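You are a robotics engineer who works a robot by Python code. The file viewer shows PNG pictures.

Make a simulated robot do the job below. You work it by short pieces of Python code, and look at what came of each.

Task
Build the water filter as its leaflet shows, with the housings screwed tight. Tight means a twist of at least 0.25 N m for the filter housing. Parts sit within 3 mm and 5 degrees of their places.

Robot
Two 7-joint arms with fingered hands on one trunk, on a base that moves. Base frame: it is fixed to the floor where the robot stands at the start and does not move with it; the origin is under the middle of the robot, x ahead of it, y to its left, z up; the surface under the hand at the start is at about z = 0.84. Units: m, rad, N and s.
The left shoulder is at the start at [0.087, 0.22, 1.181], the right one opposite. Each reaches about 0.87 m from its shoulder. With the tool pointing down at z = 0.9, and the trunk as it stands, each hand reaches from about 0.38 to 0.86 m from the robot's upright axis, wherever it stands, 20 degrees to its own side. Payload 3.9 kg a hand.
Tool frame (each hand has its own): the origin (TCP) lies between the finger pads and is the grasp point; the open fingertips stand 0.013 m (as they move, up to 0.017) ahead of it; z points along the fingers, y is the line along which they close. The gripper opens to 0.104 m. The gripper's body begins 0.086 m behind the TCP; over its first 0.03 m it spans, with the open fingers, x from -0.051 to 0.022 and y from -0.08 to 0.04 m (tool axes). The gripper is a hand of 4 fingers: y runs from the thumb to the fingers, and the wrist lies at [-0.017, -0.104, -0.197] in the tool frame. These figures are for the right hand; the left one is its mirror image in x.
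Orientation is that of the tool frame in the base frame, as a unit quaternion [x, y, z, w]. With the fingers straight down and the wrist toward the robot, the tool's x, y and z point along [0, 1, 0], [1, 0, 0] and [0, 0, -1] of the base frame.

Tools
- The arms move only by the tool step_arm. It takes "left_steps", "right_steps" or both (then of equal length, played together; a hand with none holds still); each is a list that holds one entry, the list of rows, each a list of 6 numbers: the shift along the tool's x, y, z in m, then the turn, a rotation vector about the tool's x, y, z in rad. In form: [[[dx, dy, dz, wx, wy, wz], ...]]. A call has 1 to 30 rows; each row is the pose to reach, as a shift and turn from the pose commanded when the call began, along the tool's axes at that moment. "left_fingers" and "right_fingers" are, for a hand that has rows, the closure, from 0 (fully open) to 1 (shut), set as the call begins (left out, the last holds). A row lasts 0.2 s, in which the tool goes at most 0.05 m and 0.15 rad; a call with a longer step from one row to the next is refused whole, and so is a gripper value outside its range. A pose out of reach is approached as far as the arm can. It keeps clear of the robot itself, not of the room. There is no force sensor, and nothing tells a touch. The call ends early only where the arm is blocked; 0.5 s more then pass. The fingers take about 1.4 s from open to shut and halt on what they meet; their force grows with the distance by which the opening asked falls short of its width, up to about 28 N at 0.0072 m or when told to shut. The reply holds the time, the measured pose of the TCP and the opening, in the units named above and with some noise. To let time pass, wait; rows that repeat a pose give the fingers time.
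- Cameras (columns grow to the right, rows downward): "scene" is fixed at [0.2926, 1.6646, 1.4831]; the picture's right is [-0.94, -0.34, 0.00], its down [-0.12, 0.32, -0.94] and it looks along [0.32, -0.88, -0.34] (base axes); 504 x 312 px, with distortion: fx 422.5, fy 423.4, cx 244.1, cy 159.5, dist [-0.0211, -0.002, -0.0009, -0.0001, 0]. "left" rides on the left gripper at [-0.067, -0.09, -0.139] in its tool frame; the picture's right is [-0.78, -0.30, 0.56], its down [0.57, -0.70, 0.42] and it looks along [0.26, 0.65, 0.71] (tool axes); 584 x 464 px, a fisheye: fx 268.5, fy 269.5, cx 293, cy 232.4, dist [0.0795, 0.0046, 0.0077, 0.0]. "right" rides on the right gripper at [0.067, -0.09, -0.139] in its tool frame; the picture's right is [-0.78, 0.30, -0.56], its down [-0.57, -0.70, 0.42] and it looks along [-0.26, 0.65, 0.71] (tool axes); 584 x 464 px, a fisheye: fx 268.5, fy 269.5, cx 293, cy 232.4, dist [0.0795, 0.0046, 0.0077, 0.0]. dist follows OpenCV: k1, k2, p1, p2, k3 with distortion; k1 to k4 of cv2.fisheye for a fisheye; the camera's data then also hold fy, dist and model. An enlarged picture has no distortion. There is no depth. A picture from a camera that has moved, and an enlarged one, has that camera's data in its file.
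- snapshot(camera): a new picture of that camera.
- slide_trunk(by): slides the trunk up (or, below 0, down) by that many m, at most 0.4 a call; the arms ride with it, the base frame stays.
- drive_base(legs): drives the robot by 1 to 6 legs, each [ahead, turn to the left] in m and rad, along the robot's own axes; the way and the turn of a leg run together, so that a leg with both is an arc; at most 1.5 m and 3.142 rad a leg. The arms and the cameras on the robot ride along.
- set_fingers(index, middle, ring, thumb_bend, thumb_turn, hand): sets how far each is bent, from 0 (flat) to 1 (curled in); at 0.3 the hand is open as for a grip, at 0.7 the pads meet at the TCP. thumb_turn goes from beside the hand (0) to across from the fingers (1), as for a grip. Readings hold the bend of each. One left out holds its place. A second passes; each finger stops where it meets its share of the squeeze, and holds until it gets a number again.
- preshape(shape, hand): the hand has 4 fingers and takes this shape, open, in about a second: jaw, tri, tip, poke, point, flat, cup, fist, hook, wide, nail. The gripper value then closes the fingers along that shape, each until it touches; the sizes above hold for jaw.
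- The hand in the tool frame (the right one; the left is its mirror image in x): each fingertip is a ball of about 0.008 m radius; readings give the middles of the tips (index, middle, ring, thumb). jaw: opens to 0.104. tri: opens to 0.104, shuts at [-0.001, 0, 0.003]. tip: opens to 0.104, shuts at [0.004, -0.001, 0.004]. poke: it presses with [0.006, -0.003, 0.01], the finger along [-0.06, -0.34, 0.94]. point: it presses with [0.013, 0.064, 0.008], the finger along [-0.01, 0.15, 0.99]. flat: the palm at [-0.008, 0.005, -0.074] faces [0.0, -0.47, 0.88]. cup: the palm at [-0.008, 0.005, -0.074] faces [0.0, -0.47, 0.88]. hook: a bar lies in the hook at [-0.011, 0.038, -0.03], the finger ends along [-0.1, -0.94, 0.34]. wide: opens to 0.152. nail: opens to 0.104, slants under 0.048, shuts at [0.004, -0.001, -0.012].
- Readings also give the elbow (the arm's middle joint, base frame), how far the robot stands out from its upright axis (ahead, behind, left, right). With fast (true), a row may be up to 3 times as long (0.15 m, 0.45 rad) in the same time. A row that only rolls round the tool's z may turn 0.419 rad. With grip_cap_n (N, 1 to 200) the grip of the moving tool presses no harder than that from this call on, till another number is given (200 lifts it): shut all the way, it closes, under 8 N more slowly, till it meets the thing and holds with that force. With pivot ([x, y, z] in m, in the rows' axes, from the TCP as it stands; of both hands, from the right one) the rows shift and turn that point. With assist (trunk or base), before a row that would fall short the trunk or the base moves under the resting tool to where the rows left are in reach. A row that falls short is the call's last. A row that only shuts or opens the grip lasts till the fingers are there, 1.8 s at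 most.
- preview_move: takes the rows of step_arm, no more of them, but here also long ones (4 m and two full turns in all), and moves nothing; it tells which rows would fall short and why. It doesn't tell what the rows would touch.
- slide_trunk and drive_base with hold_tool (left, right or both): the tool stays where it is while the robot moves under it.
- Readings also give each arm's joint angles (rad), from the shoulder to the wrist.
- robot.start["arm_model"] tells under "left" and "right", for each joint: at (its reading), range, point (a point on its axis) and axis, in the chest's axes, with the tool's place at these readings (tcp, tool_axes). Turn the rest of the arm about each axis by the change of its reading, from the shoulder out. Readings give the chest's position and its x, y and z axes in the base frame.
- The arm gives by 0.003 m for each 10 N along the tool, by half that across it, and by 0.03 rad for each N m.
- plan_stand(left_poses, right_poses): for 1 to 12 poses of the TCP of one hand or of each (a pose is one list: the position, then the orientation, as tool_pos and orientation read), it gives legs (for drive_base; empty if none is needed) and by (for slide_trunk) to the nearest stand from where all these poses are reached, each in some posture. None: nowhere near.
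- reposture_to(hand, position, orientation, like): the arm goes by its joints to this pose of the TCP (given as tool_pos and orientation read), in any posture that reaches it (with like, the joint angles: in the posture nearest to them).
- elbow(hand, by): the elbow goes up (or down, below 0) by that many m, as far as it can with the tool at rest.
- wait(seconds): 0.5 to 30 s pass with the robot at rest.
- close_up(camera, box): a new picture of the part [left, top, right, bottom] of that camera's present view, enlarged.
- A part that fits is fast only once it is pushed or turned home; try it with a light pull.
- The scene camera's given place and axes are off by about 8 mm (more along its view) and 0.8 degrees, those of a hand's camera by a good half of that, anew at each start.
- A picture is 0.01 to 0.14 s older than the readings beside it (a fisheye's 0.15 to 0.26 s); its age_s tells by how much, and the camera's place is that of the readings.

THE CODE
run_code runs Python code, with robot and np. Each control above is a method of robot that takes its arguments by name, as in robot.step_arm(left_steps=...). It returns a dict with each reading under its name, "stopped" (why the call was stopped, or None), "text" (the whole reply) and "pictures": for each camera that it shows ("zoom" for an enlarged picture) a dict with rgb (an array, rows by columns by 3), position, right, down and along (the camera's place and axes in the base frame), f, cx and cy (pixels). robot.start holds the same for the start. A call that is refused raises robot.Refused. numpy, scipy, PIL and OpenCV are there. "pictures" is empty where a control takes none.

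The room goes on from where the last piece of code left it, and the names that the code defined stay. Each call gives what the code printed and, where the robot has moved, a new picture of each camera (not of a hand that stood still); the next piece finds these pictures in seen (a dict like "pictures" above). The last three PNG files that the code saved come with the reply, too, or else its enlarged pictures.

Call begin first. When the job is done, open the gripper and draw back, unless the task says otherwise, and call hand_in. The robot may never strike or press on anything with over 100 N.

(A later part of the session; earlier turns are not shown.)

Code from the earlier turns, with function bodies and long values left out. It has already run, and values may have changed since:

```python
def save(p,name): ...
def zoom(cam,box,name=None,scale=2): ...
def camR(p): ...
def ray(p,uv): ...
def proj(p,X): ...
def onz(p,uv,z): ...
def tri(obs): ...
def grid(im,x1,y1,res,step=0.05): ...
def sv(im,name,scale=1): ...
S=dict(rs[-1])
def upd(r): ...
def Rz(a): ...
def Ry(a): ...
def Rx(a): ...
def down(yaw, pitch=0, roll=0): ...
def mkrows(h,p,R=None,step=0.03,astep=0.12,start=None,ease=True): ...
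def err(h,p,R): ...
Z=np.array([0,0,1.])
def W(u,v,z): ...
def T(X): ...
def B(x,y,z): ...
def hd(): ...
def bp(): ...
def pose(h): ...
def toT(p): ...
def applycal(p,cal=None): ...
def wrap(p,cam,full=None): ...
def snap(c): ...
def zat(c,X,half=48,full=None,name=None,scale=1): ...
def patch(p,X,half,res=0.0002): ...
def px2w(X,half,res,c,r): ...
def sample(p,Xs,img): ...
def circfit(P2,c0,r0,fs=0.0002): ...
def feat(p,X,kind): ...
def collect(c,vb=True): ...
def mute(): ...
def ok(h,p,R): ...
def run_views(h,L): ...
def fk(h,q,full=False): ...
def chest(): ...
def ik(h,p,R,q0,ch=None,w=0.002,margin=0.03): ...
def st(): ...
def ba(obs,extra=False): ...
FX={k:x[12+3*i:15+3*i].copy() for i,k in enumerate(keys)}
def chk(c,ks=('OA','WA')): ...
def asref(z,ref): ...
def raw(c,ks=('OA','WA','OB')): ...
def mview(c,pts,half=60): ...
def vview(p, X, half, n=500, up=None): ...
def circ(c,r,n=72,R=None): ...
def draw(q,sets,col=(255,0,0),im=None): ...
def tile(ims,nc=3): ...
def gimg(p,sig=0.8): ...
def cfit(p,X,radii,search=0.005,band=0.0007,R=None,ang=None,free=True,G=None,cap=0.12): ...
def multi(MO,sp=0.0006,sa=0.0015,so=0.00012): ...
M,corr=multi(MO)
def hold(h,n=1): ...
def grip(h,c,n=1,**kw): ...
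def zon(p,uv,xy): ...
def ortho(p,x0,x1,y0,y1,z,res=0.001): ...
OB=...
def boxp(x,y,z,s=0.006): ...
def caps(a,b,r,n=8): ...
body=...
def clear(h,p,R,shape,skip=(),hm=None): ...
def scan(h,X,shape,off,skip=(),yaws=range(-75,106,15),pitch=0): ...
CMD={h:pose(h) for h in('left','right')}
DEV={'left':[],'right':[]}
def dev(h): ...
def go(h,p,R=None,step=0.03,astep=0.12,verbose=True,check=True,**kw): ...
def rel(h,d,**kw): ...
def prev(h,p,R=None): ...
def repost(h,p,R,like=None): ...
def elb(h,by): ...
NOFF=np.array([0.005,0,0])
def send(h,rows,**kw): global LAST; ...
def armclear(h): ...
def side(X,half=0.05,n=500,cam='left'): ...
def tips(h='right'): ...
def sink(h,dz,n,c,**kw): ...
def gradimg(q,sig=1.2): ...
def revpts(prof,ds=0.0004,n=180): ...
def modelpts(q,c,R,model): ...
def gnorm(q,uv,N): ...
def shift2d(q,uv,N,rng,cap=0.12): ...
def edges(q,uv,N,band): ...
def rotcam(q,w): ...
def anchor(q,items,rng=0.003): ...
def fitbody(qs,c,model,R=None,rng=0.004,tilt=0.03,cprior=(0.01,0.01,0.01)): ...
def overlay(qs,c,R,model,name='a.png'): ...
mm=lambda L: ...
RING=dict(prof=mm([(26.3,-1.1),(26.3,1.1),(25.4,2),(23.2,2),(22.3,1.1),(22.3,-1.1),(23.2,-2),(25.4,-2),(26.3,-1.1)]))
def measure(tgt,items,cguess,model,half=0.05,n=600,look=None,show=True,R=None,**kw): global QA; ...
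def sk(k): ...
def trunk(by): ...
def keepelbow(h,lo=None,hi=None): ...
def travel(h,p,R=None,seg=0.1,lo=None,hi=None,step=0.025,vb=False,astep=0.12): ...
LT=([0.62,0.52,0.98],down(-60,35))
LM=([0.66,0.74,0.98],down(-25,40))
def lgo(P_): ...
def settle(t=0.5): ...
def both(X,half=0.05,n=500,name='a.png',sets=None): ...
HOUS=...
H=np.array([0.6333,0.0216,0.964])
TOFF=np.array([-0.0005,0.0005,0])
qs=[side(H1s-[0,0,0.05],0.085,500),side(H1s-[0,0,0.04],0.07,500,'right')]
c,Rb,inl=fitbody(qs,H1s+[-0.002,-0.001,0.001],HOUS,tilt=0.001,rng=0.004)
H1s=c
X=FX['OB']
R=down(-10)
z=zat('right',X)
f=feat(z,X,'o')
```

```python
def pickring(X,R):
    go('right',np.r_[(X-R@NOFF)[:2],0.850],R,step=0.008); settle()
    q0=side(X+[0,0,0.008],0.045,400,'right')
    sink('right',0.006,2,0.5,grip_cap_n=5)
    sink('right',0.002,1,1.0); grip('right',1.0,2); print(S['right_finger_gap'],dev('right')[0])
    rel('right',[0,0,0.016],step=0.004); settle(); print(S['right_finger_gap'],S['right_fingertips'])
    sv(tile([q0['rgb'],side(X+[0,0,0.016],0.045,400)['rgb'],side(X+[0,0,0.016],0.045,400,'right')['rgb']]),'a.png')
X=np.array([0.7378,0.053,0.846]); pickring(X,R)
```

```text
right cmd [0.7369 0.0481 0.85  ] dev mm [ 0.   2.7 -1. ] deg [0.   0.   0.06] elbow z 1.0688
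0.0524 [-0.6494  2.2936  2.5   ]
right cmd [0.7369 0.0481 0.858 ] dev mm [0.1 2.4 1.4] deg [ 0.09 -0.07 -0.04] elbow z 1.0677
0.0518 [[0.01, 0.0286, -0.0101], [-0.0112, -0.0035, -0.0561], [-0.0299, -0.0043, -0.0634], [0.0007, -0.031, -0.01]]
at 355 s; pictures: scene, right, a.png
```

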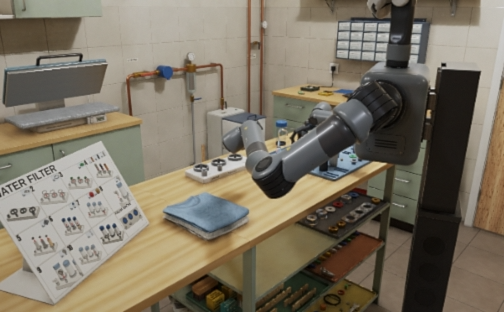

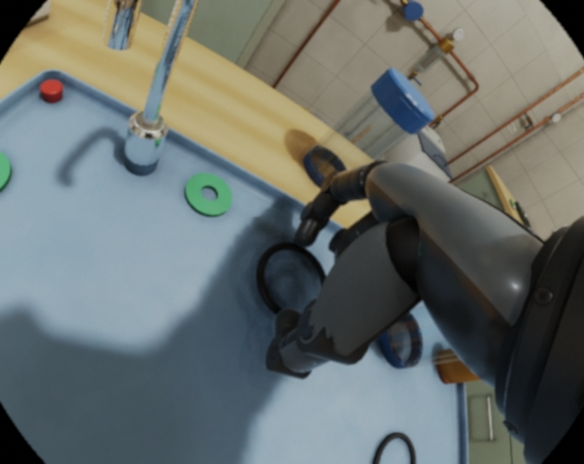

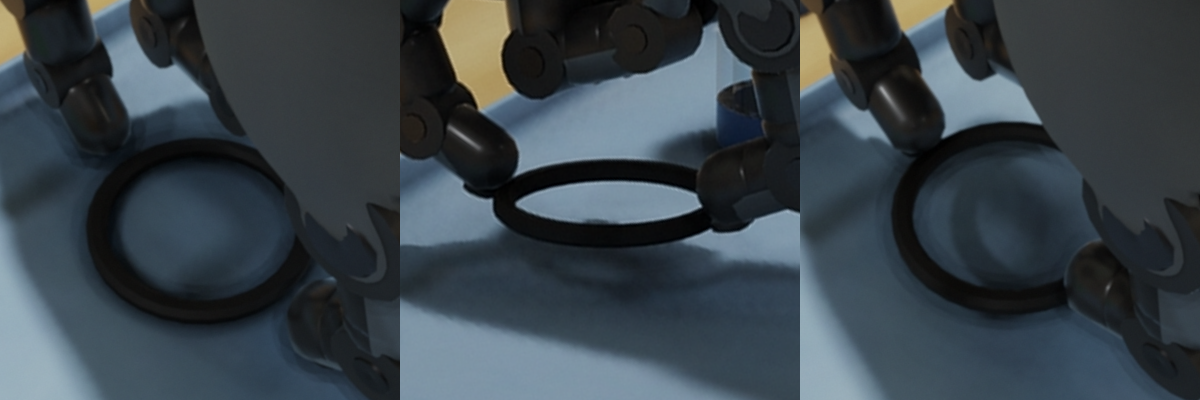

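```python
def rebias(h,n=6,g=1.0):
    d=np.median(np.array(DEV[h][-n:]),0); CMD[h]=(CMD[h][0]+d[:3]/1000*g,CMD[h][1]); 
    for i in range(1,min(n+4,len(DEV[h]))+1): DEV[h][-i][:3]-=d[:3]*g
    print('rebias',d.round(2))
def servo(tgt,items,model,dz,tol=0.0006,tries=4,cg=None,ztol=0.0012,**kw):
    """bring the held part's origin to tgt+dz; assumes it is about there"""
    goal=np.array(tgt)+[0,0,dz]; cg=goal if cg is None else cg
    for i in range(tries):
        c,Rb=measure(tgt,items,cg,model,**kw); e=goal-c
        if np.hypot(*e[:2])<tol and abs(e[2])<ztol: return c,Rb,True
        if np.linalg.norm(e)>0.007: print('too far off'); return c,Rb,False
        if i==tries-1: break
        g=0.7 if np.hypot(*e[:2])<0.0015 else 1.0
        rel('right',e*g,verbose=False); cg=c+e*g
    return c,Rb,False
def carry(k,off,dz,R,zt=1.04):
    p=CMD['right'][0]
    rel('right',[0,0,0.024],step=0.008,verbose=False); travel('right',np.r_[p[:2],zt],step=0.02)
    lgo(([0.6,0.66,1.03],down(-45,35))); lgo(LM)
    travel('right',np.r_[(M[k]-R@off)[:2],zt-0.03],R)
    travel('right',M[k]-R@off+[0,0,dz],R,step=0.02); rebias('right')
R=down(20); carry('S2',np.array([0.005,0,-0.001]),0.022,R)
c,Rb=measure(M['S2'],sk('S2'),M['S2']+[0,0,0.022],RING)
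rel('right',M['S2']+[0,0,0.0035]-c,step=0.006)
c,Rb,good=servo(M['S2'],sk('S2'),RING,0.0032,rng=0.0025,tol=0.0008); print(good)
```

```text
right cmd [0.7369 0.0481 1.04  ] dev [-1.4  2.6  0.9] [ 0.09 -0.07  0.12] q [-0.3  1.3  0.3  1.8  1.  -1.1  0.6] elbow z 1.1976 gap 0.0512
right cmd [0.822  0.4013 1.016 ] dev mm [-1.   5.1 -0.8] deg [-0.21  0.1  -0.32] elbow z 1.1225
right cmd [0.8432 0.4896 1.01  ] dev [-2.3  0.8  1.4] [ 0.11 -0.05 -0.06] q [ 0.8  0.7 -0.6  1.4  0.6 -1.2  0.6] elbow z 1.1323 gap 0.0507
right cmd [0.8432 0.4896 0.9023] dev [0.4 1.  0.4] [ 0.26  0.01 -0.06] q [ 0.7  0.6 -0.6  1.2  0.6 -1.   0.6] elbow z 1.1014 gap 0.0507
rebias [-1.27  1.79  0.25  0.08  0.01 -0.06]
offset mm [ 0.28 -0.96 22.98] tilt deg [-0.3 -0.6] inl [0.29 0.26] [(array([0.5, 1. ]), np.float64(0.38)), (array([0.4, 1.2]), np.float64(0.37))]
right cmd [0.8417 0.4923 0.8831] dev mm [ 0.5 -0.5  0.8] deg [ 0.26  0.01 -0.06] elbow z 1.0975
offset mm [-1.18 -0.86  4.72] tilt deg [-0.4  1.5] inl [0.41 0.36] [(array([0.5, 1. ]), np.float64(0.37)), (array([-0.2, -0.2]), np.float64(0.27))]
offset mm [-0.66 -0.28  2.77] tilt deg [-0.1  1.6] inl [0.37 0.39] [(array([0.5, 1. ]), np.float64(0.39)), (array([0.2, 0.2]), np.float64(0.25))]
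True
at 376 s; pictures: scene, right, left, a.png
```

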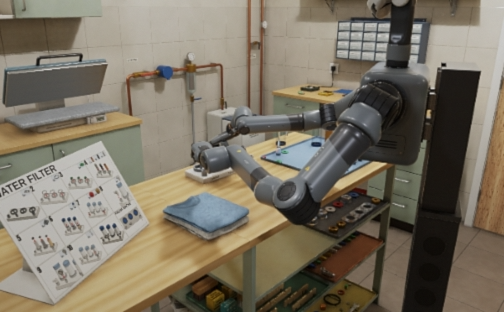

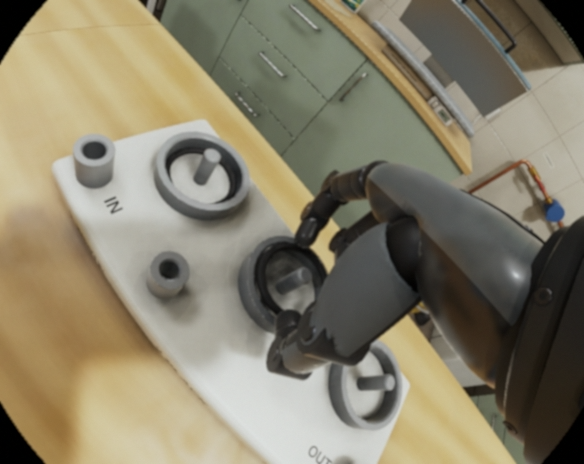

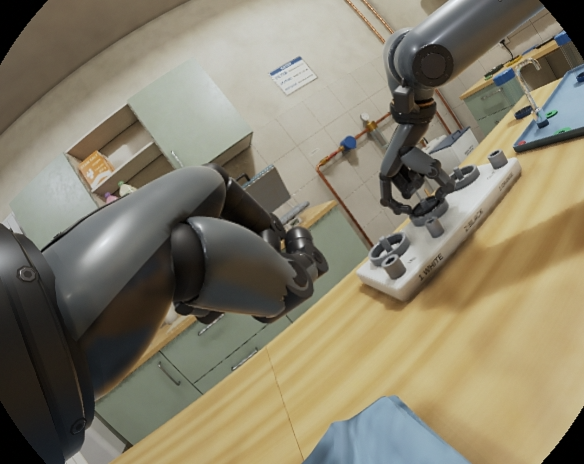

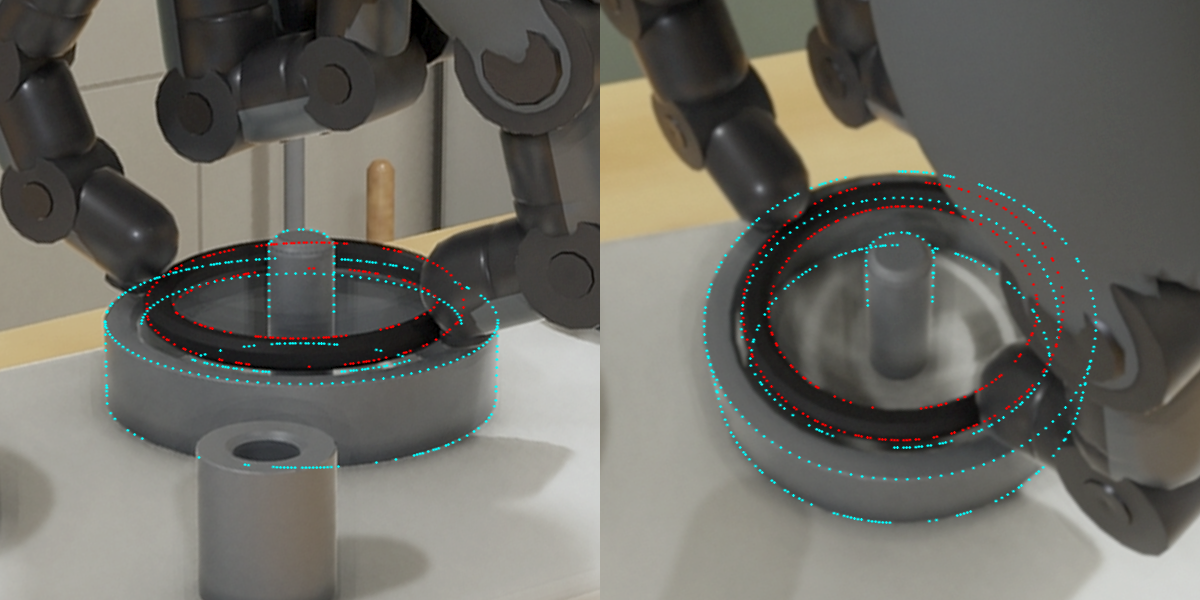

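```python
def dropring(k):
    sink('right',-0.002,2,0.46); rel('right',[0,0,0.04],step=0.01,verbose=False)
    c,Rb=measure(M[k],sk(k),M[k]+[0,0,-0.012],RING,show=False,rng=0.0015)
    sv(np.hstack([q['rgb'] for q in QA]),'b.png',0.7)
dropring('S2')
rel('right',[0,0,0.11],step=0.02)
X=FX['OC']; R=down(-38); grip('right',0.43)
for y in(-30,-35,-40,-45,-50): print(y,clear('right',X-down(y)@NOFF-[0,0,0.004],down(y),'nail'))
travel('right',[0.7,0.2,1.05],down(0))
travel('right',X-R@NOFF+[0,0,0.19],R); rebias('right')
lgo(([0.6,0.66,1.03],down(-45,35))); lgo(LT)
travel('right',X-R@NOFF+[0,0,0.07],R,step=0.015,seg=0.06); settle()
qs=[side(X+[0,0,0.09],0.15,600),side(X+[0,0,0.0],0.07,600,'right')]; sv(np.hstack([q['rgb'] for q in qs]),'a.png')
```

```text
offset mm [ -0.46  -0.33 -12.  ] tilt deg [-0.3 -0.1] inl [0.25 0.41] [(array([0.5, 1.2]), np.float64(0.44)), (array([0., 0.]), np.float64(0.26))]
right cmd [0.8425 0.4929 1.034 ] dev mm [0.8 0.  0.3] deg [ 0.26  0.01 -0.06] elbow z 1.1411
-30 (0.0019, 'H3')
-35 (0.0054, 'H3')
-40 (0.0084, 'H3')
-45 (0.0117, 'H3')
-50 (0.013, 'gauge')
right cmd [0.7  0.2  1.05] dev [ 1.3 -0.5 -0.4] [ 0.1  -0.06 -0.01] q [-0.1  1.1  0.2  2.1  0.8 -1.4  0.7] elbow z 1.1247 gap 0.0592
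right cmd [ 0.6221 -0.0787  1.036 ] dev [ 2.1 -1.4  0.8] [ 0.03 -0.41  0.1 ] q [-0.5  0.9  0.7  1.9  0.6 -1.4  0.7] elbow z 1.1117 gap 0.0592
rebias [ 1.28 -1.3   0.13  0.08  0.09  0.08]
right cmd [ 0.6221 -0.0787  0.916 ] dev [0.4 0.6 0.9] [-0.11 -0.23  0.1 ] q [ 1.   0.2  1.8  1.6 -0.6 -1.2 -0.7] elbow z 1.115 gap 0.0592
at 400 s; pictures: scene, right, left, b.png, a.png
```

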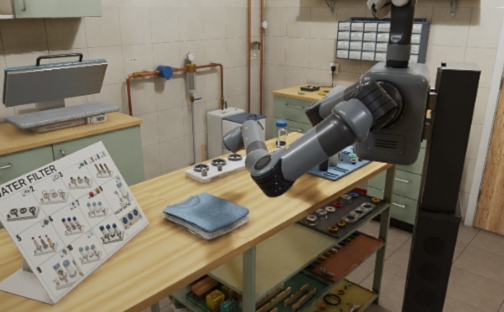

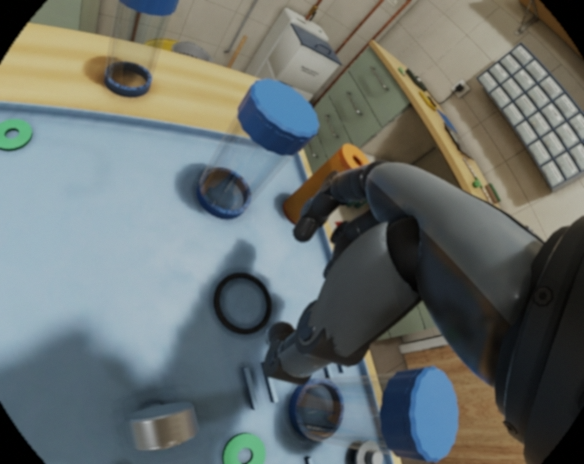

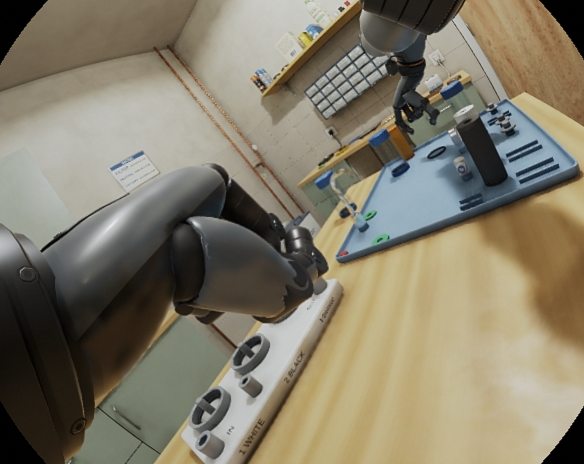

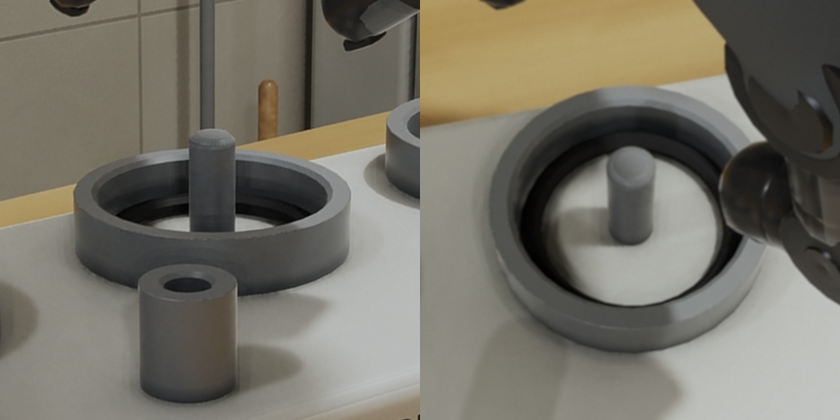

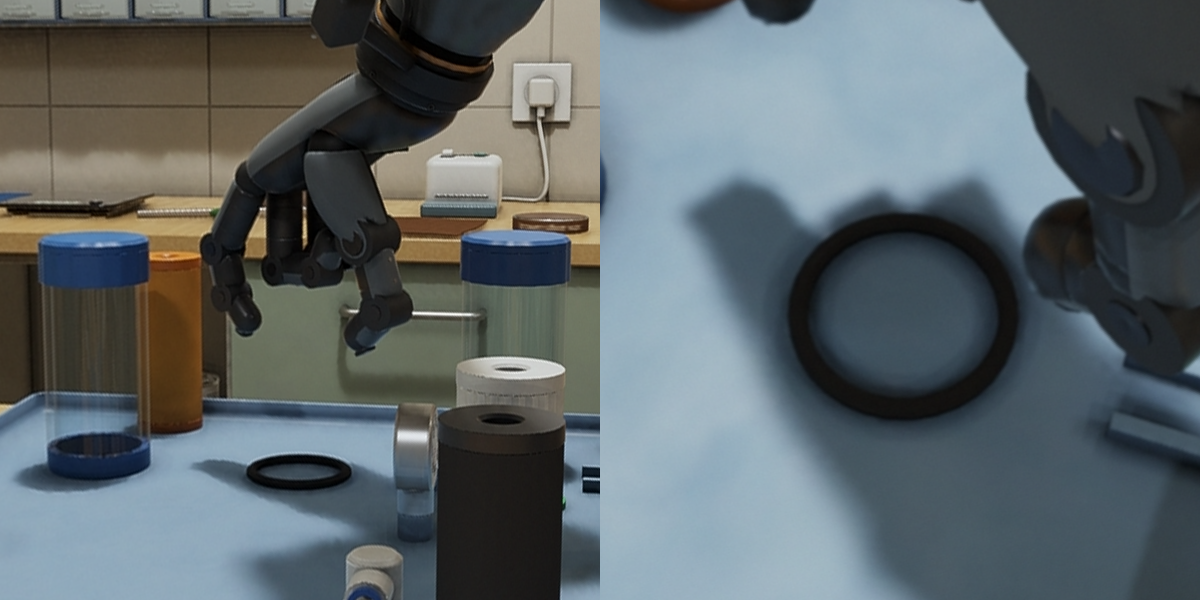

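```python
st(); print(armclear('right'))
q=qs[1]; c,Rb,inl=fitbody([q],X,RING,tilt=0.0001,cprior=(0.01,0.01,0.00001)); print(c,inl)
X=(X+c)/2; X[2]=0.846
go('right',X-R@NOFF+[0,0,0.035],R,step=0.012); print(armclear('right'),T(S['right_elbow']))
assert armclear('right')[0]>0.055
pickring(X,R); print(armclear('right'))
```

```text
left [0.6212 0.5197 0.982 ] q [0.757, 0.569, -0.922, 1.738, 1.555, -0.536, -0.635] elbow [0.2293 0.874  1.0919] gap 0.0
right [ 0.6224 -0.0781  0.9168] q [0.997, 0.239, 1.778, 1.6, -0.6, -1.168, -0.71] elbow [0.4687 0.3116 1.115 ] gap 0.0592
base [ 0.0686  0.464  19.8904] chest z 1.2589
(0.1012, 'H3')
[ 0.6235 -0.0721  0.846 ] [np.float64(0.6)]
right cmd [ 0.6213 -0.0774  0.881 ] dev mm [-0.8  1.1  0.7] deg [-0.11 -0.23  0.1 ] elbow z 1.1036
(0.0704, 'H3') [0.4652 0.3123 1.1036]
right cmd [ 0.6213 -0.0774  0.85  ] dev mm [-0.9  0.8  0.3] deg [-0.11 -0.23  0.1 ] elbow z 1.0939
0.0521 [-1.4334  0.7916  1.4   ]
right cmd [ 0.6213 -0.0774  0.858 ] dev mm [-1.6  1.7  0.8] deg [-0.18 -0.14  0.1 ] elbow z 1.0934
0.051 [[0.01, 0.0287, -0.0102], [-0.0115, -0.0024, -0.0557], [-0.0297, -0.0039, -0.0623], [0.0006, -0.032, -0.0113]]
(0.0513, 'H3')
at 406 s; pictures: scene, right, a.png
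```

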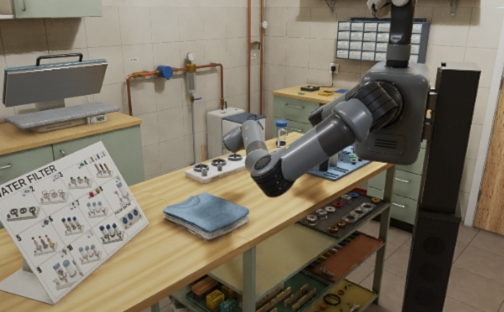

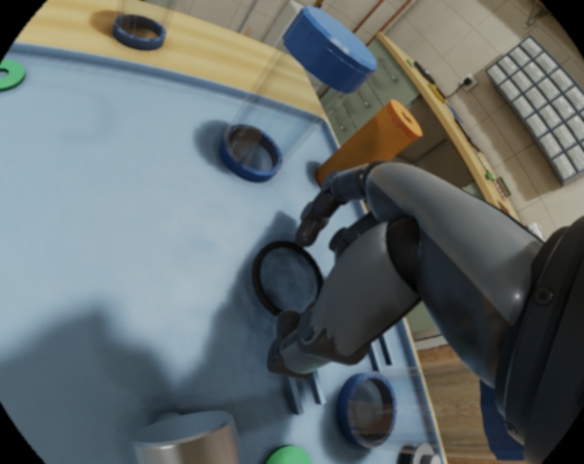

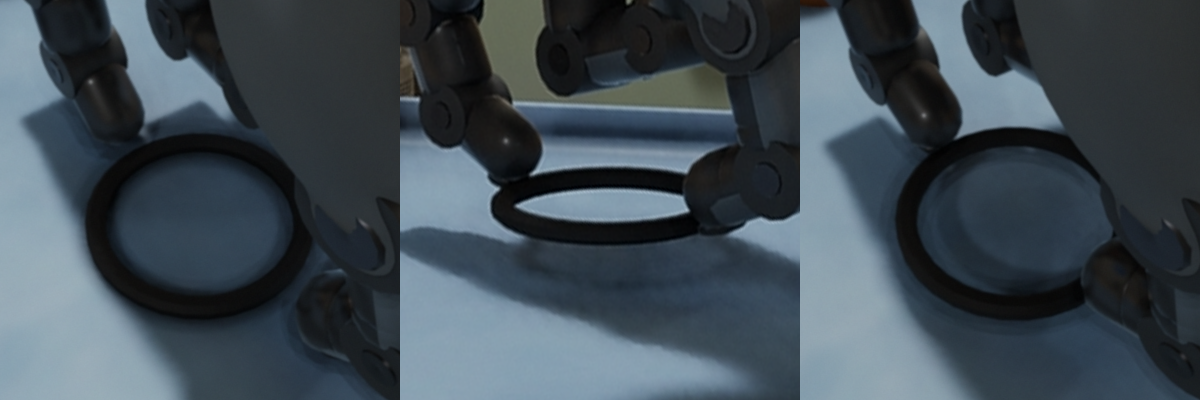

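```python
rel('right',[0,0,0.024],step=0.008,verbose=False); rel('right',[0,0,0.2],step=0.02)
print(S['right_joint angles'],T(S['right_elbow']))
go('right',[0.66,0.0,1.1],down(0),step=0.02); print(S['right_joint angles'],T(S['right_elbow']))
elb('right',-0.2); print(armclear('right'))
elb('right',0.12); print(armclear('right'),S['right_finger_gap'])
mute()
```

```text
right cmd [ 0.6213 -0.0774  1.082 ] dev mm [-2.1  0.6  2.5] deg [-0.16  0.02 -0.01] elbow z 1.1827
[1.187, 0.37, 1.553, 1.702, -0.826, -1.461, -0.691] [0.5042 0.3055 1.1827]
right cmd [ 0.66 -0.    1.1 ] dev mm [-1.7  1.2 -0.3] deg [-0.35  0.09 -0.07] elbow z 1.1981
[1.251, 0.368, 1.503, 1.662, -0.66, -1.775, -1.164] [0.5079 0.3127 1.1981]
elbow [0.4074 0.1893 1.0576] [0.483, 0.506, 0.995, 1.819, 0.248, -1.951, -0.454] (array([-1.5198,  0.8379, -0.5   ]), array([-0.1288,  0.2215, -0.1688]))
(0.0833, 'black')
elbow [0.5031 0.2993 1.1781] [1.166, 0.368, 1.436, 1.676, -0.562, -1.827, -1.094] (array([-1.1131,  0.9057, -0.2   ]), array([ 0.033 , -0.1586, -0.0729]))
(0.1943, 'black') 0.0451
at 415 s; pictures: scene, right, m.png
```

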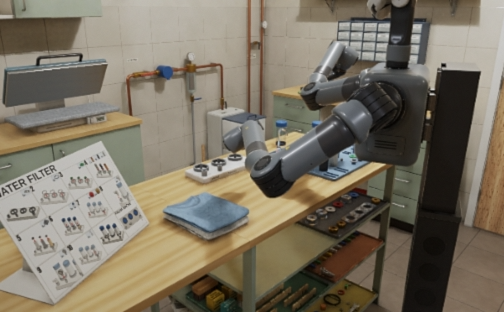

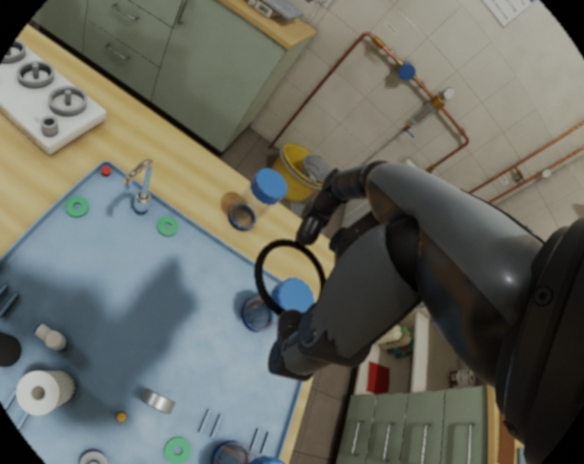

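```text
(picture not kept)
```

```python
elb('right',-0.2)
repost('right',[0.67,0.03,1.1],down(0),[-0.1,1.0,0.6,2.0,0.9,-1.5,0.3]); st(); print(S['right_fingertips']); mute()
```

```text
elbow [0.3904 0.1701 1.0544] [0.401, 0.548, 0.951, 1.834, 0.347, -1.932, -0.368] (array([-1.0333,  0.7222, -0.9   ]), array([-0.1917,  0.1257, -0.1688]))
ik [-0.2   0.95  0.72  1.94  0.96 -1.54  0.18] 0.0 [0.2699 0.0363 1.1072]
(array([ 0.7084,  0.1445, -0.7   ]), array([ 0.2544, -0.0298, -0.0729])) [-0.295, 1.028, 0.73, 1.946, 1.03, -1.463, 0.232]
left [0.6214 0.5197 0.9819] q [0.759, 0.571, -0.92, 1.742, 1.552, -0.536, -0.63] elbow [0.2282 0.8753 1.0916] gap 0.0
right [0.6707 0.0301 1.0993] q [-0.295, 1.028, 0.73, 1.946, 1.03, -1.463, 0.232] elbow [0.2557 0.0197 1.1252] gap 0.0481
base [ 0.0686  0.464  19.8904] chest z 1.2575
[[0.0103, 0.0297, -0.0125], [-0.0115, -0.0024, -0.0557], [-0.0297, -0.0039, -0.0623], [-0.0004, -0.032, -0.0126]]
at 418 s; pictures: scene, right, m.png
```

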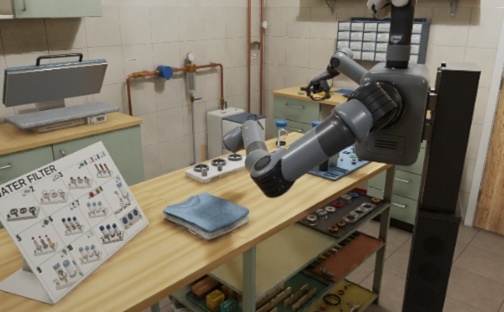

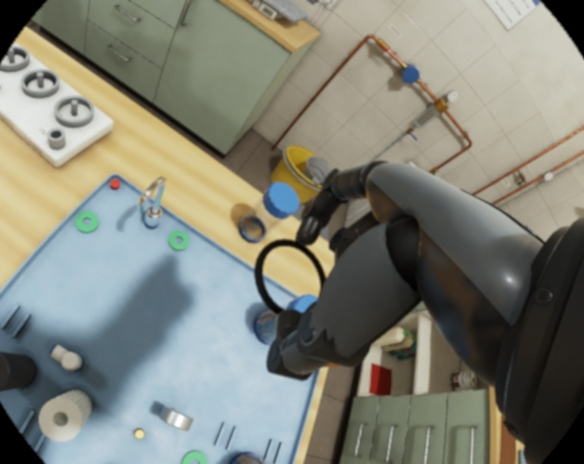

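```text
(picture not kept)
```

```python
def swivel(h):
    cp,cR=chest(); pts=fk(h,S[h+'_joint angles'],True)[2]; s_,e_,w_=[cR@pts[i]+cp for i in(1,3,5)]
    a=(w_-s_)/np.linalg.norm(w_-s_); r=(e_-s_)-a*((e_-s_)@a); dn=-Z+a*a[2]; k=np.linalg.norm(dn); dn/=k; out=np.cross(a,Z); out/=np.linalg.norm(out)
    if h=='left': out=-out
    return np.degrees(np.arctan2(r@out,r@dn)),np.linalg.norm(r)*k
def keepelbow(h,lo=None,hi=None):
    lo=30 if lo is None else lo; hi=62 if hi is None else hi
    ph,r=swivel(h)
    if ph<8: print('elbow at bottom or inside',ph); return
    if ph<lo or ph>hi:
        t=np.radians((lo+hi)/2); by=float(r*(np.cos(np.radians(ph))-np.cos(t)))
        if abs(by)>0.01: upd(robot.elbow(hand=h,by=by))
print(swivel('right'))
lgo(([0.6,0.66,1.03],down(-45,35))); LM3=([0.66,0.66,0.98],down(-30,40)); lgo(LM3)
R=down(15); off=np.array([0.005,0,-0.002]); k='S3'
travel('right',[0.72,0.25,1.06],down(10))
travel('right',np.r_[(M[k]-R@off)[:2],1.01],R)
travel('right',M[k]-R@off+[0,0,0.022],R,step=0.02); rebias('right'); print(swivel('right'))
c,Rb=measure(M[k],sk(k),M[k]+[0,0,0.022],RING)
rel('right',M[k]+[0,0,0.004]-c,step=0.006)
c,Rb,good=servo(M[k],sk(k),RING,0.0032,rng=0.0025,tol=0.0008); print(good)
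```

```text
(np.float64(50.09751889057609), np.float64(0.2270736070850791))
right cmd [0.72 0.25 1.06] dev [-0.1  0.   0. ] [-0.1   0.05 -0.06] q [ 0.1  1.1  0.1  2.1  0.8 -1.4  0.6] elbow z 1.13 gap 0.0481
right cmd [0.8391 0.3945 1.01  ] dev [-1.1 -1.  -0.2] [0.26 0.   0.06] q [ 0.7  0.8 -0.4  1.5  0.7 -1.2  0.6] elbow z 1.1225 gap 0.0481
right cmd [0.8391 0.3945 0.9013] dev [ 1.4 -2.7  0.2] [ 0.1  -0.05 -0.01] q [ 0.6  0.7 -0.5  1.3  0.6 -1.   0.5] elbow z 1.0874 gap 0.0481
rebias [-0.16 -0.6  -0.32  0.05  0.   -0.02]
(np.float64(49.548876922491495), np.float64(0.1539867230275584))
offset mm [-0.5  -2.65 22.73] tilt deg [-0.9 -0.1] inl [0.38 0.5 ] [(array([ 1. , -0.3]), np.float64(0.48)), (array([0.7, 0.5]), np.float64(0.28))]
right cmd [0.8394 0.3966 0.8823] dev mm [ 2.4  0.4 -1.2] deg [ 0.1  -0.05 -0.01] elbow z 1.0843
offset mm [0.11 1.1  4.43] tilt deg [-0.8  0.2] inl [0.48 0.25] [(array([1. , 0.2]), np.float64(0.46)), (array([0.7, 0.2]), np.float64(0.27))]
offset mm [-0.64  0.81  3.66] tilt deg [0.4 0.7] inl [0.48 0.35] [(array([1. , 0.2]), np.float64(0.44)), (array([0.2, 0.2]), np.float64(0.29))]
offset mm [-0.61  0.9   3.76] tilt deg [0.6 0.8] inl [0.48 0.28] [(array([1. , 0.2]), np.float64(0.47)), (array([0.3, 0.2]), np.float64(0.26))]
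offset mm [-0.2   0.57  3.46] tilt deg [0.7 0.9] inl [0.47 0.29] [(array([1. , 0.2]), np.float64(0.44)), (array([ 0.7, -1.2]), np.float64(0.23))]
True
at 435 s; pictures: scene, right, left, a.png
```

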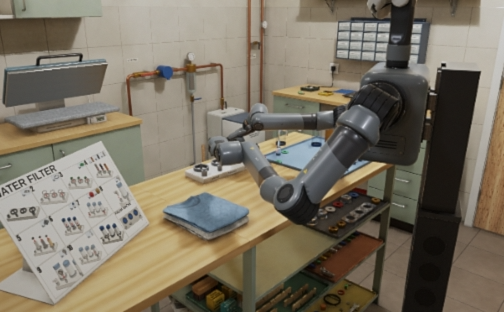

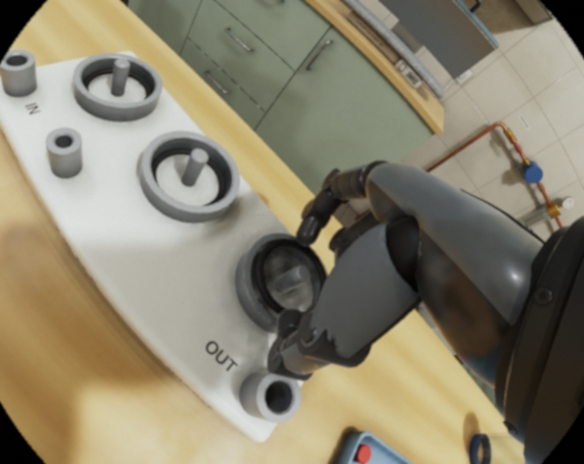

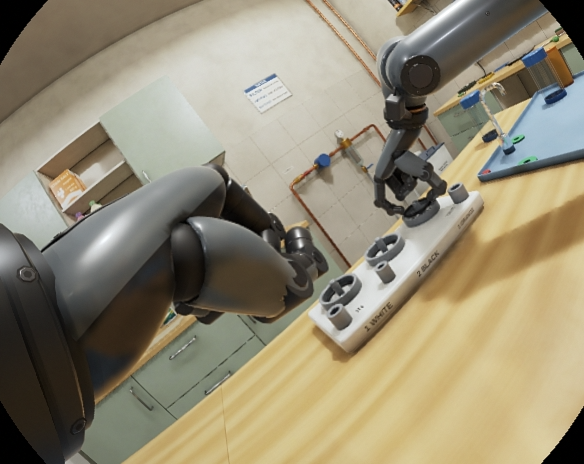

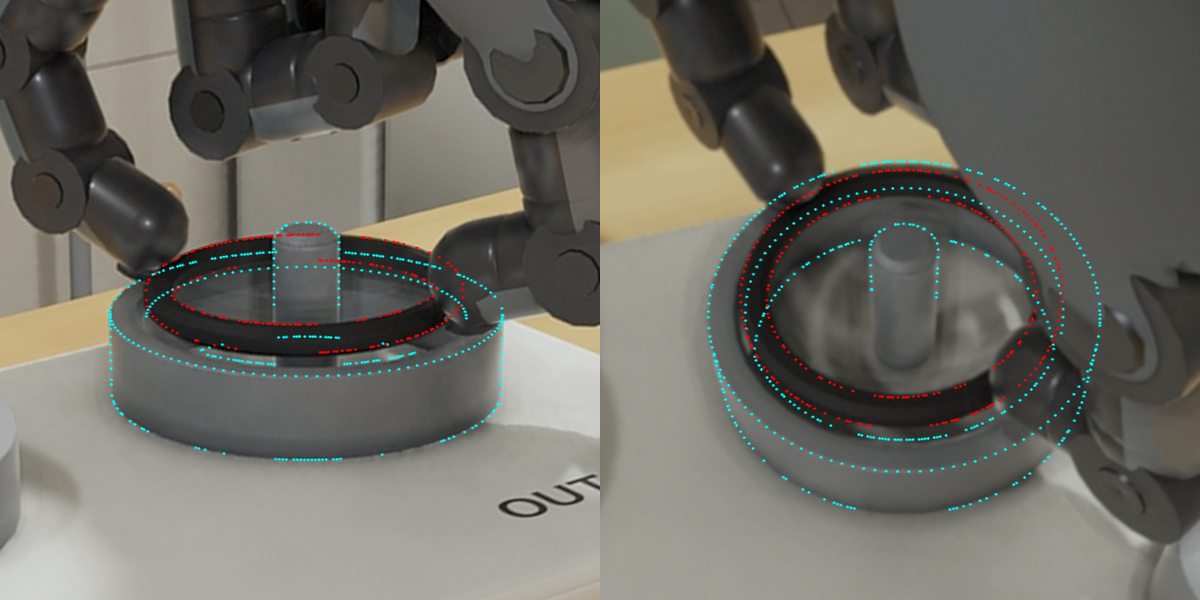

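```python
sink('right',-0.001,1,1.0); dropring('S3')
OB['faucet']=[(0.775,0.174,0.011,0.878)]+[(u_,0.174,0.005,0.957) for u_ in(0.775,0.76,0.745,0.732)]
OB['rim']=[(u_,0.277,0.003,0.852) for u_ in np.arange(0.41,0.815,0.005)]+[(0.812,v_,0.003,0.852) for v_ in np.arange(-0.19,0.28,0.005)]+[(0.41,v_,0.003,0.852) for v_ in np.arange(-0.19,0.28,0.005)]
OB['rails']=[(u_,v_,0.002,0.85) for u_ in np.arange(0.54,0.575,0.004) for v_ in(-0.064,-0.082,0.226,0.245)]+[(u_,v_,0.002,0.85) for u_ in np.arange(0.428,0.485,0.004) for v_ in(-0.074,-0.098,0.133,0.158,0.21,0.235)]
def nailhm(w):
    return np.vstack([body[~((body[:,0]<-0.02)&(body[:,1]<-0.055)&(body[:,3]==0))],boxp((-0.051,0.025),(-0.02,0.062),(-0.086,-0.022)),boxp((-0.014,0.025),(-w/2-0.04,0),(-0.086,-0.022)),
      boxp((0,0.02),(w/2,w/2+0.032),(-0.022,-0.006)),boxp((-0.01,0.011),(-w/2-0.035,-w/2),(-0.022,-0.006)),boxp((0.003,0.016),(w/2,w/2+0.012),(-0.006,-0.001)),boxp((-0.006,0.007),(-w/2-0.012,-w/2),(-0.006,-0.001))])
for k in('WA','WB','WC'):
    FX[k][2]=0.8455
    print(k,[(y,)+clear('right',np.r_[FX[k][:2],0.8425]-down(y)@NOFF,down(y),None,hm=nailhm(0.045)) for y in range(-90,91,15)])
```

```text
offset mm [  1.11   0.37 -11.97] tilt deg [-0.4 -0.8] inl [0.17 0.49] [(array([1., 0.]), np.float64(0.46)), (array([-0.2,  0.2]), np.float64(0.39))]
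WA [(-90, -0.0026, 'rim'), (-75, -0.0026, 'rim'), (-60, -0.0019, 'rim'), (-45, -0.0026, 'rim'), (-30, -0.0039, 'faucet'), (-15, -0.0006, 'faucet'), (0, 0.0076, 'faucet'), (15, -0.0021, 'rim'), (30, -0.0024, 'rim'), (45, -0.0026, 'faucet'), (60, -0.0107, 'faucet'), (75, -0.0142, 'faucet'), (90, -0.0125, 'faucet')]
WB [(-90, -0.028, 'faucet'), (-75, -0.0244, 'faucet'), (-60, -0.0176, 'faucet'), (-45, -0.0087, 'faucet'), (-30, -0.0021, 'rim'), (-15, -0.0024, 'rim'), (0, -0.0027, 'rim'), (15, -0.0021, 'rim'), (30, -0.0021, 'rim'), (45, -0.0026, 'rim'), (60, -0.0027, 'faucet'), (75, -0.0099, 'faucet'), (90, -0.0094, 'faucet')]
WC [(-90, -0.0165, 'H3'), (-75, -0.0156, 'H3'), (-60, -0.0201, 'H3'), (-45, -0.0263, 'H3'), (-30, -0.025, 'H3'), (-15, -0.0162, 'H3'), (0, -0.0104, 'H3'), (15, -0.0098, 'H3'), (30, -0.02, 'H3'), (45, -0.0301, 'H3'), (60, -0.0362, 'H3'), (75, -0.0373, 'H3'), (90, -0.0352, 'H3')]
at 438 s; pictures: scene, right, b.png
```

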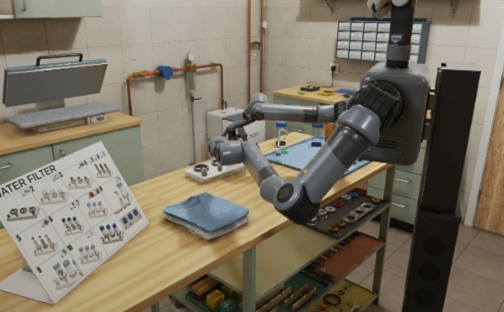

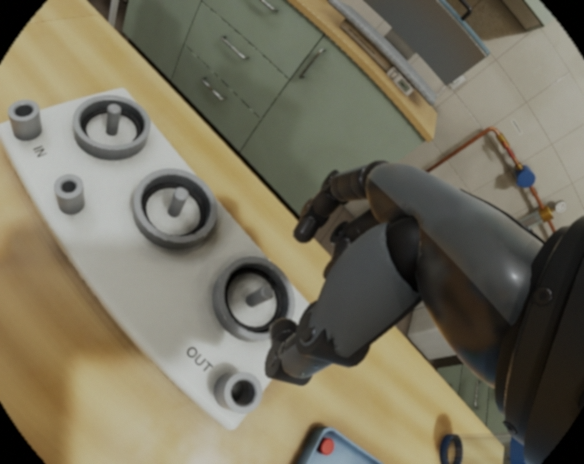

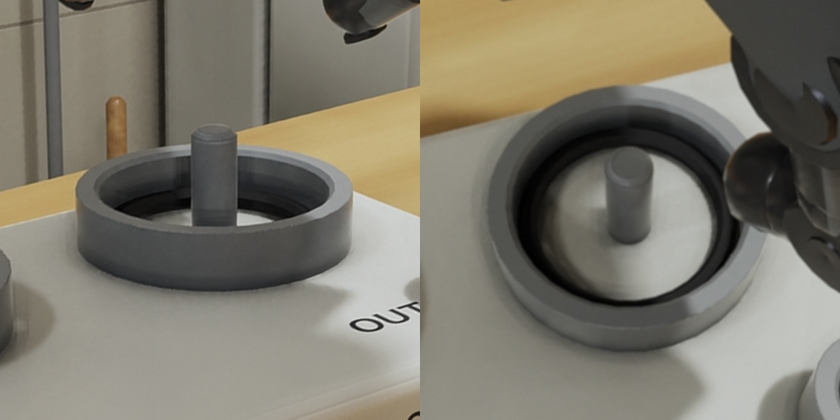

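```python
rel('right',[0,0,0.11],step=0.02)
grip('right',0.6)
X=FX['WA']; R=down(2)
travel('right',X-R@NOFF+[0,0,0.18],R)
lgo(LT)
travel('right',X-R@NOFF+[0,0,0.022],R,step=0.02); rebias('right'); settle()
WASH=dict(prof=mm([(17.3,-1.5),(17.3,1.5),(6.3,1.5),(6.3,-1.5),(17.3,-1.5)]),creases=mm([(17.3,1.5,'near'),(6.3,1.5,'far')]))
qs=[side(X+[0,0,0.01],0.04,600),side(X,0.03,600,'right')]
c,Rb,inl=fitbody(qs,X,WASH,tilt=0.0001); print(c,inl,tips()[[0,3]]); overlay(qs,c,Rb,WASH)
```

```text
right cmd [0.8402 0.3946 1.0337] dev mm [-0.8  0.   1.2] deg [ 0.21 -0.1  -0.01] elbow z 1.1318
right cmd [0.7155 0.2435 1.0255] dev [ 0.6 -0.6  0.6] [0.06 0.1  0.15] q [ 0.   1.1  0.   2.1  0.7 -1.4  0.7] elbow z 1.1224 gap 0.0414
right cmd [0.7155 0.2435 0.8675] dev [-0.2 -0.1 -0.6] [0.22 0.13 0.31] q [-0.1  0.9 -0.2  1.8  0.4 -1.   0.8] elbow z 1.0716 gap 0.0414
rebias [ 0.21 -0.17  0.81  0.18  0.04  0.23]
[0.7172 0.2466 0.8429] [np.float64(0.19), np.float64(0.58)] [[0.7434 0.2542 0.8783]
 [0.6863 0.2427 0.8804]]
at 449 s; pictures: scene, right, left, a.png
```

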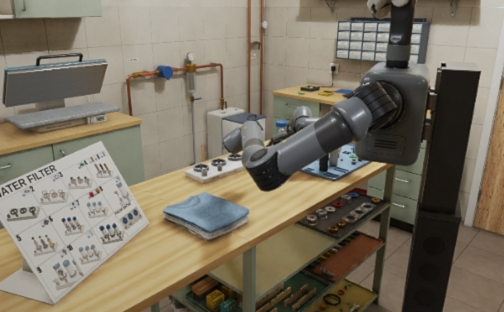

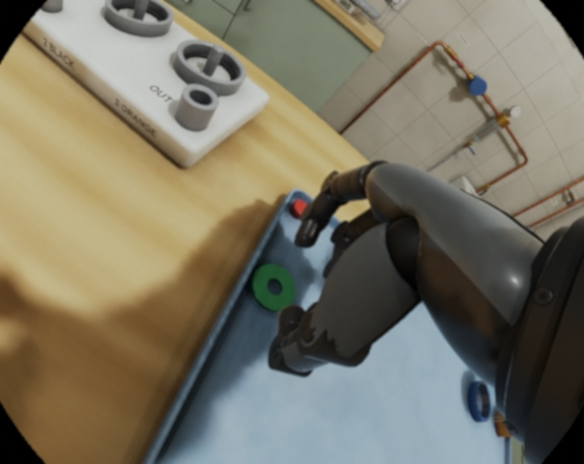

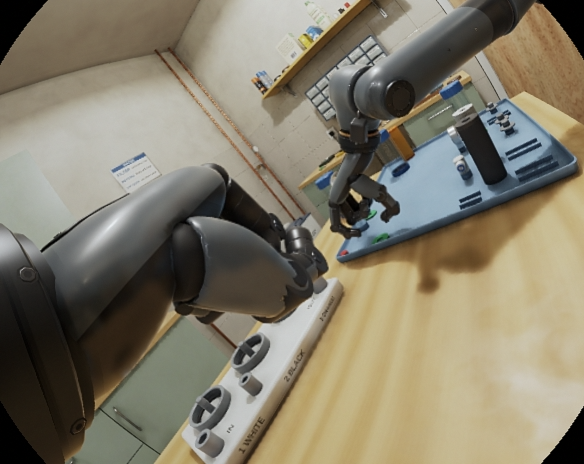

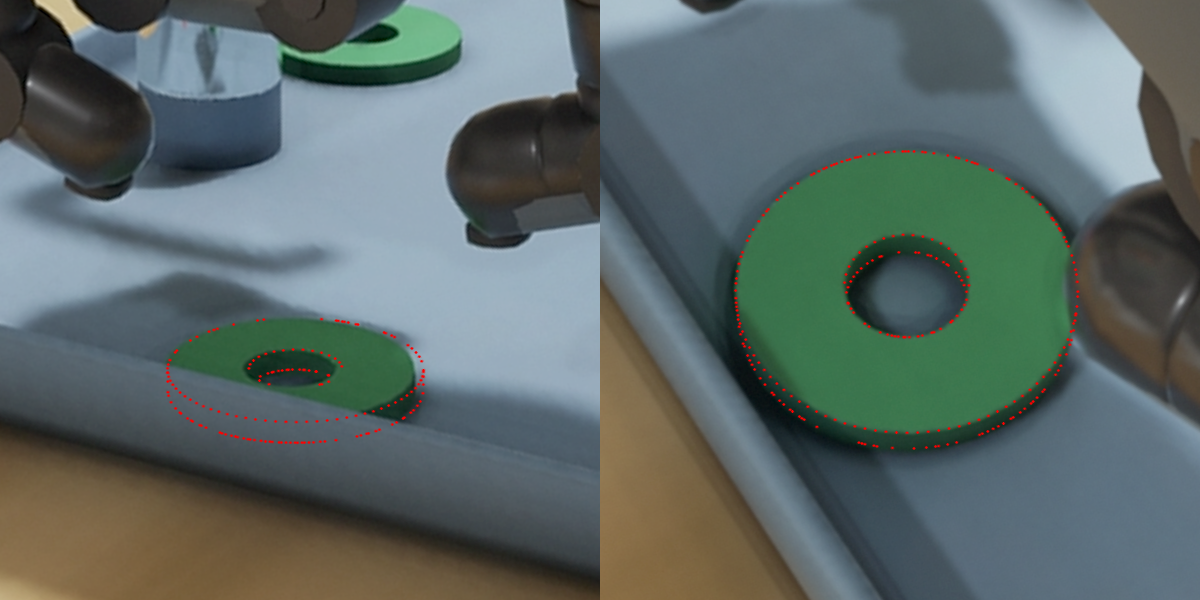

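```python
WASH=dict(prof=mm([(17.0,-1.5),(17.0,1.5),(6.2,1.5),(6.2,-1.5),(17.0,-1.5)]),creases=mm([(17.0,1.5,'near'),(6.2,1.5,'far')]))
def ownfit(X,model,half=0.03,**kw):
    settle(); q=side(X,half,500,'right'); c,Rb,inl=fitbody([q],X,model,tilt=0.0001,cprior=(0.01,0.01,0.00001),**kw); print('own cam',c,inl); return c,q
def pickwasher(X,R):
    go('right',np.r_[(X-R@NOFF)[:2],0.848],R,step=0.008); settle()
    q0=side(X+[0,0,0.006],0.04,400,'right')
    rel('right',[0,0,-0.0065],step=0.0035)
    sink('right',0.0005,1,1.0,grip_cap_n=5); grip('right',1.0,2); print(S['right_finger_gap'],dev('right')[0])
    rel('right',[0,0,0.016],step=0.004); settle(); print(S['right_finger_gap'],S['right_fingertips'])
    sv(tile([q0['rgb'],side(X+[0,0,0.016],0.04,400)['rgb'],side(X+[0,0,0.016],0.04,400,'right')['rgb']]),'a.png')
c,q=ownfit(X,WASH); X=(X+c)/2
pickwasher(X,R)
```

```text
own cam [0.7156 0.2477 0.8455] [np.float64(0.64)]
right cmd [0.7157 0.2431 0.848 ] dev mm [ 0.2  1.2 -1.2] deg [0.   0.   0.15] elbow z 1.0662
right cmd [0.7157 0.2431 0.8415] dev mm [ 0.8  1.6 -0.4] deg [0.   0.   0.31] elbow z 1.0609
0.026 [1.343  1.6205 1.4   ]
right cmd [0.7157 0.2431 0.857 ] dev mm [ 0.3  0.6 -1.6] deg [0.   0.   0.15] elbow z 1.0662
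0.0255 [[0.0089, 0.02, -0.0108], [-0.0115, -0.0015, -0.0552], [-0.0295, -0.0062, -0.0631], [-0.0004, -0.0225, -0.0132]]
at 455 s; pictures: scene, right, a.png
```

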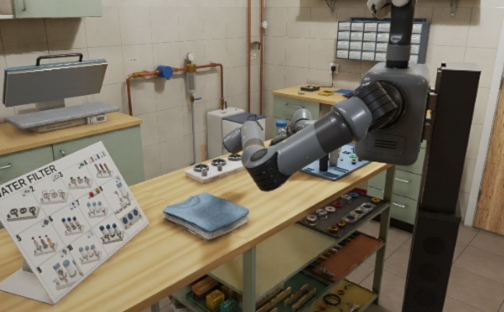

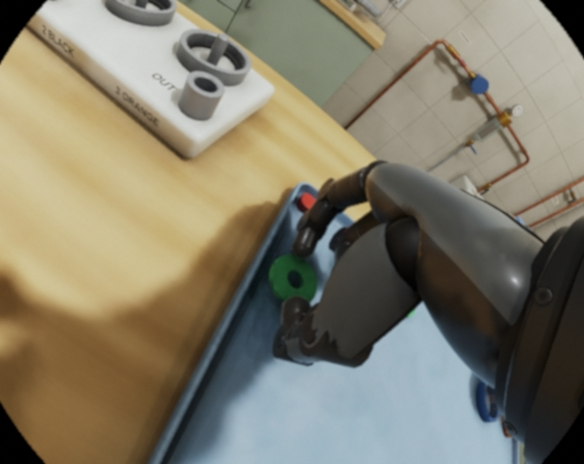

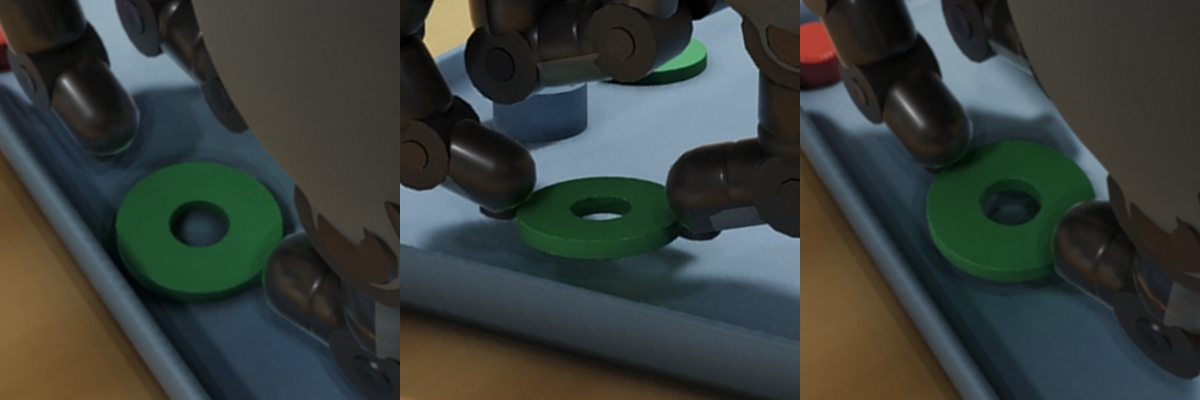

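```python
def carry(k,off,dz,R,zt=1.04,L=None,tgt=None):
    p=CMD['right'][0]; tgt=M[k] if tgt is None else tgt
    rel('right',[0,0,0.024],step=0.008,verbose=False); go('right',np.r_[p[:2],zt],step=0.02,verbose=False)
    if L is not None and np.linalg.norm(CMD['left'][0]-L[0])>0.005:
        go('left',(CMD['left'][0]+L[0])/2+[-0.03,0,0.04],verbose=False); lgo(L)
    travel('right',np.r_[(tgt-R@off)[:2],max(zt-0.03,(tgt-R@off)[2]+dz)],R)
    go('right',tgt-R@off+[0,0,dz],R,step=0.02); rebias('right'); print(armclear('right'),swivel('right'))
k='S1'; R=down(22); carry(k,np.array([0.0045,-0.001,-0.002]),0.03,R,L=LM)
c,Rb=measure(M[k],sk(k),M[k]+[0,0,0.03],WASH)
rel('right',M[k]+[0,0,0.018]-c,step=0.006)
c,Rb,good=servo(M[k],sk(k),WASH,0.018,rng=0.0025,tol=0.0006,R=Rb); print(good)
```

```text
right cmd [0.7487 0.3286 1.0325] dev mm [-2.   1.7 -3.2] deg [0.16 0.04 0.08] elbow z 1.1198
right cmd [0.8477 0.5853 1.01  ] dev [-1.5  0.2 -1.6] [ 0.    0.   -0.12] q [ 1.   0.5 -0.7  1.1  0.6 -1.2  0.6] elbow z 1.1528 gap 0.0258
right cmd [0.8477 0.5853 0.9093] dev mm [ 0.1  0.8 -0.9] deg [ 0.    0.   -0.12] elbow z 1.1264
rebias [-0.53  1.39 -1.6   0.    0.    0.05]
(0.1571, 'G') (np.float64(44.0343198636532), np.float64(0.09609622272399117))
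offset mm [-1.67 -0.23 30.11] tilt deg [-0.1  1.3] inl [0.45 0.42] [(array([-0.8,  0.8]), np.float64(0.41)), (array([0.5, 1.3]), np.float64(0.26))]
right cmd [0.8489 0.5869 0.8956] dev mm [ 1.2 -0.8  3. ] deg [ 0.    0.   -0.12] elbow z 1.1258
offset mm [-0.2   0.55 19.49] tilt deg [ 1.4 -0.2] inl [0.45 0.44] [(array([-0.7,  0.7]), np.float64(0.41)), (array([-0.2,  0.4]), np.float64(0.34))]
offset mm [ 0.3   0.52 18.18] tilt deg [1.2 0.6] inl [0.4  0.47] [(array([-0.8,  0.8]), np.float64(0.36)), (array([0.4, 1.1]), np.float64(0.25))]
True
at 471 s; pictures: scene, right, left, a.png
```

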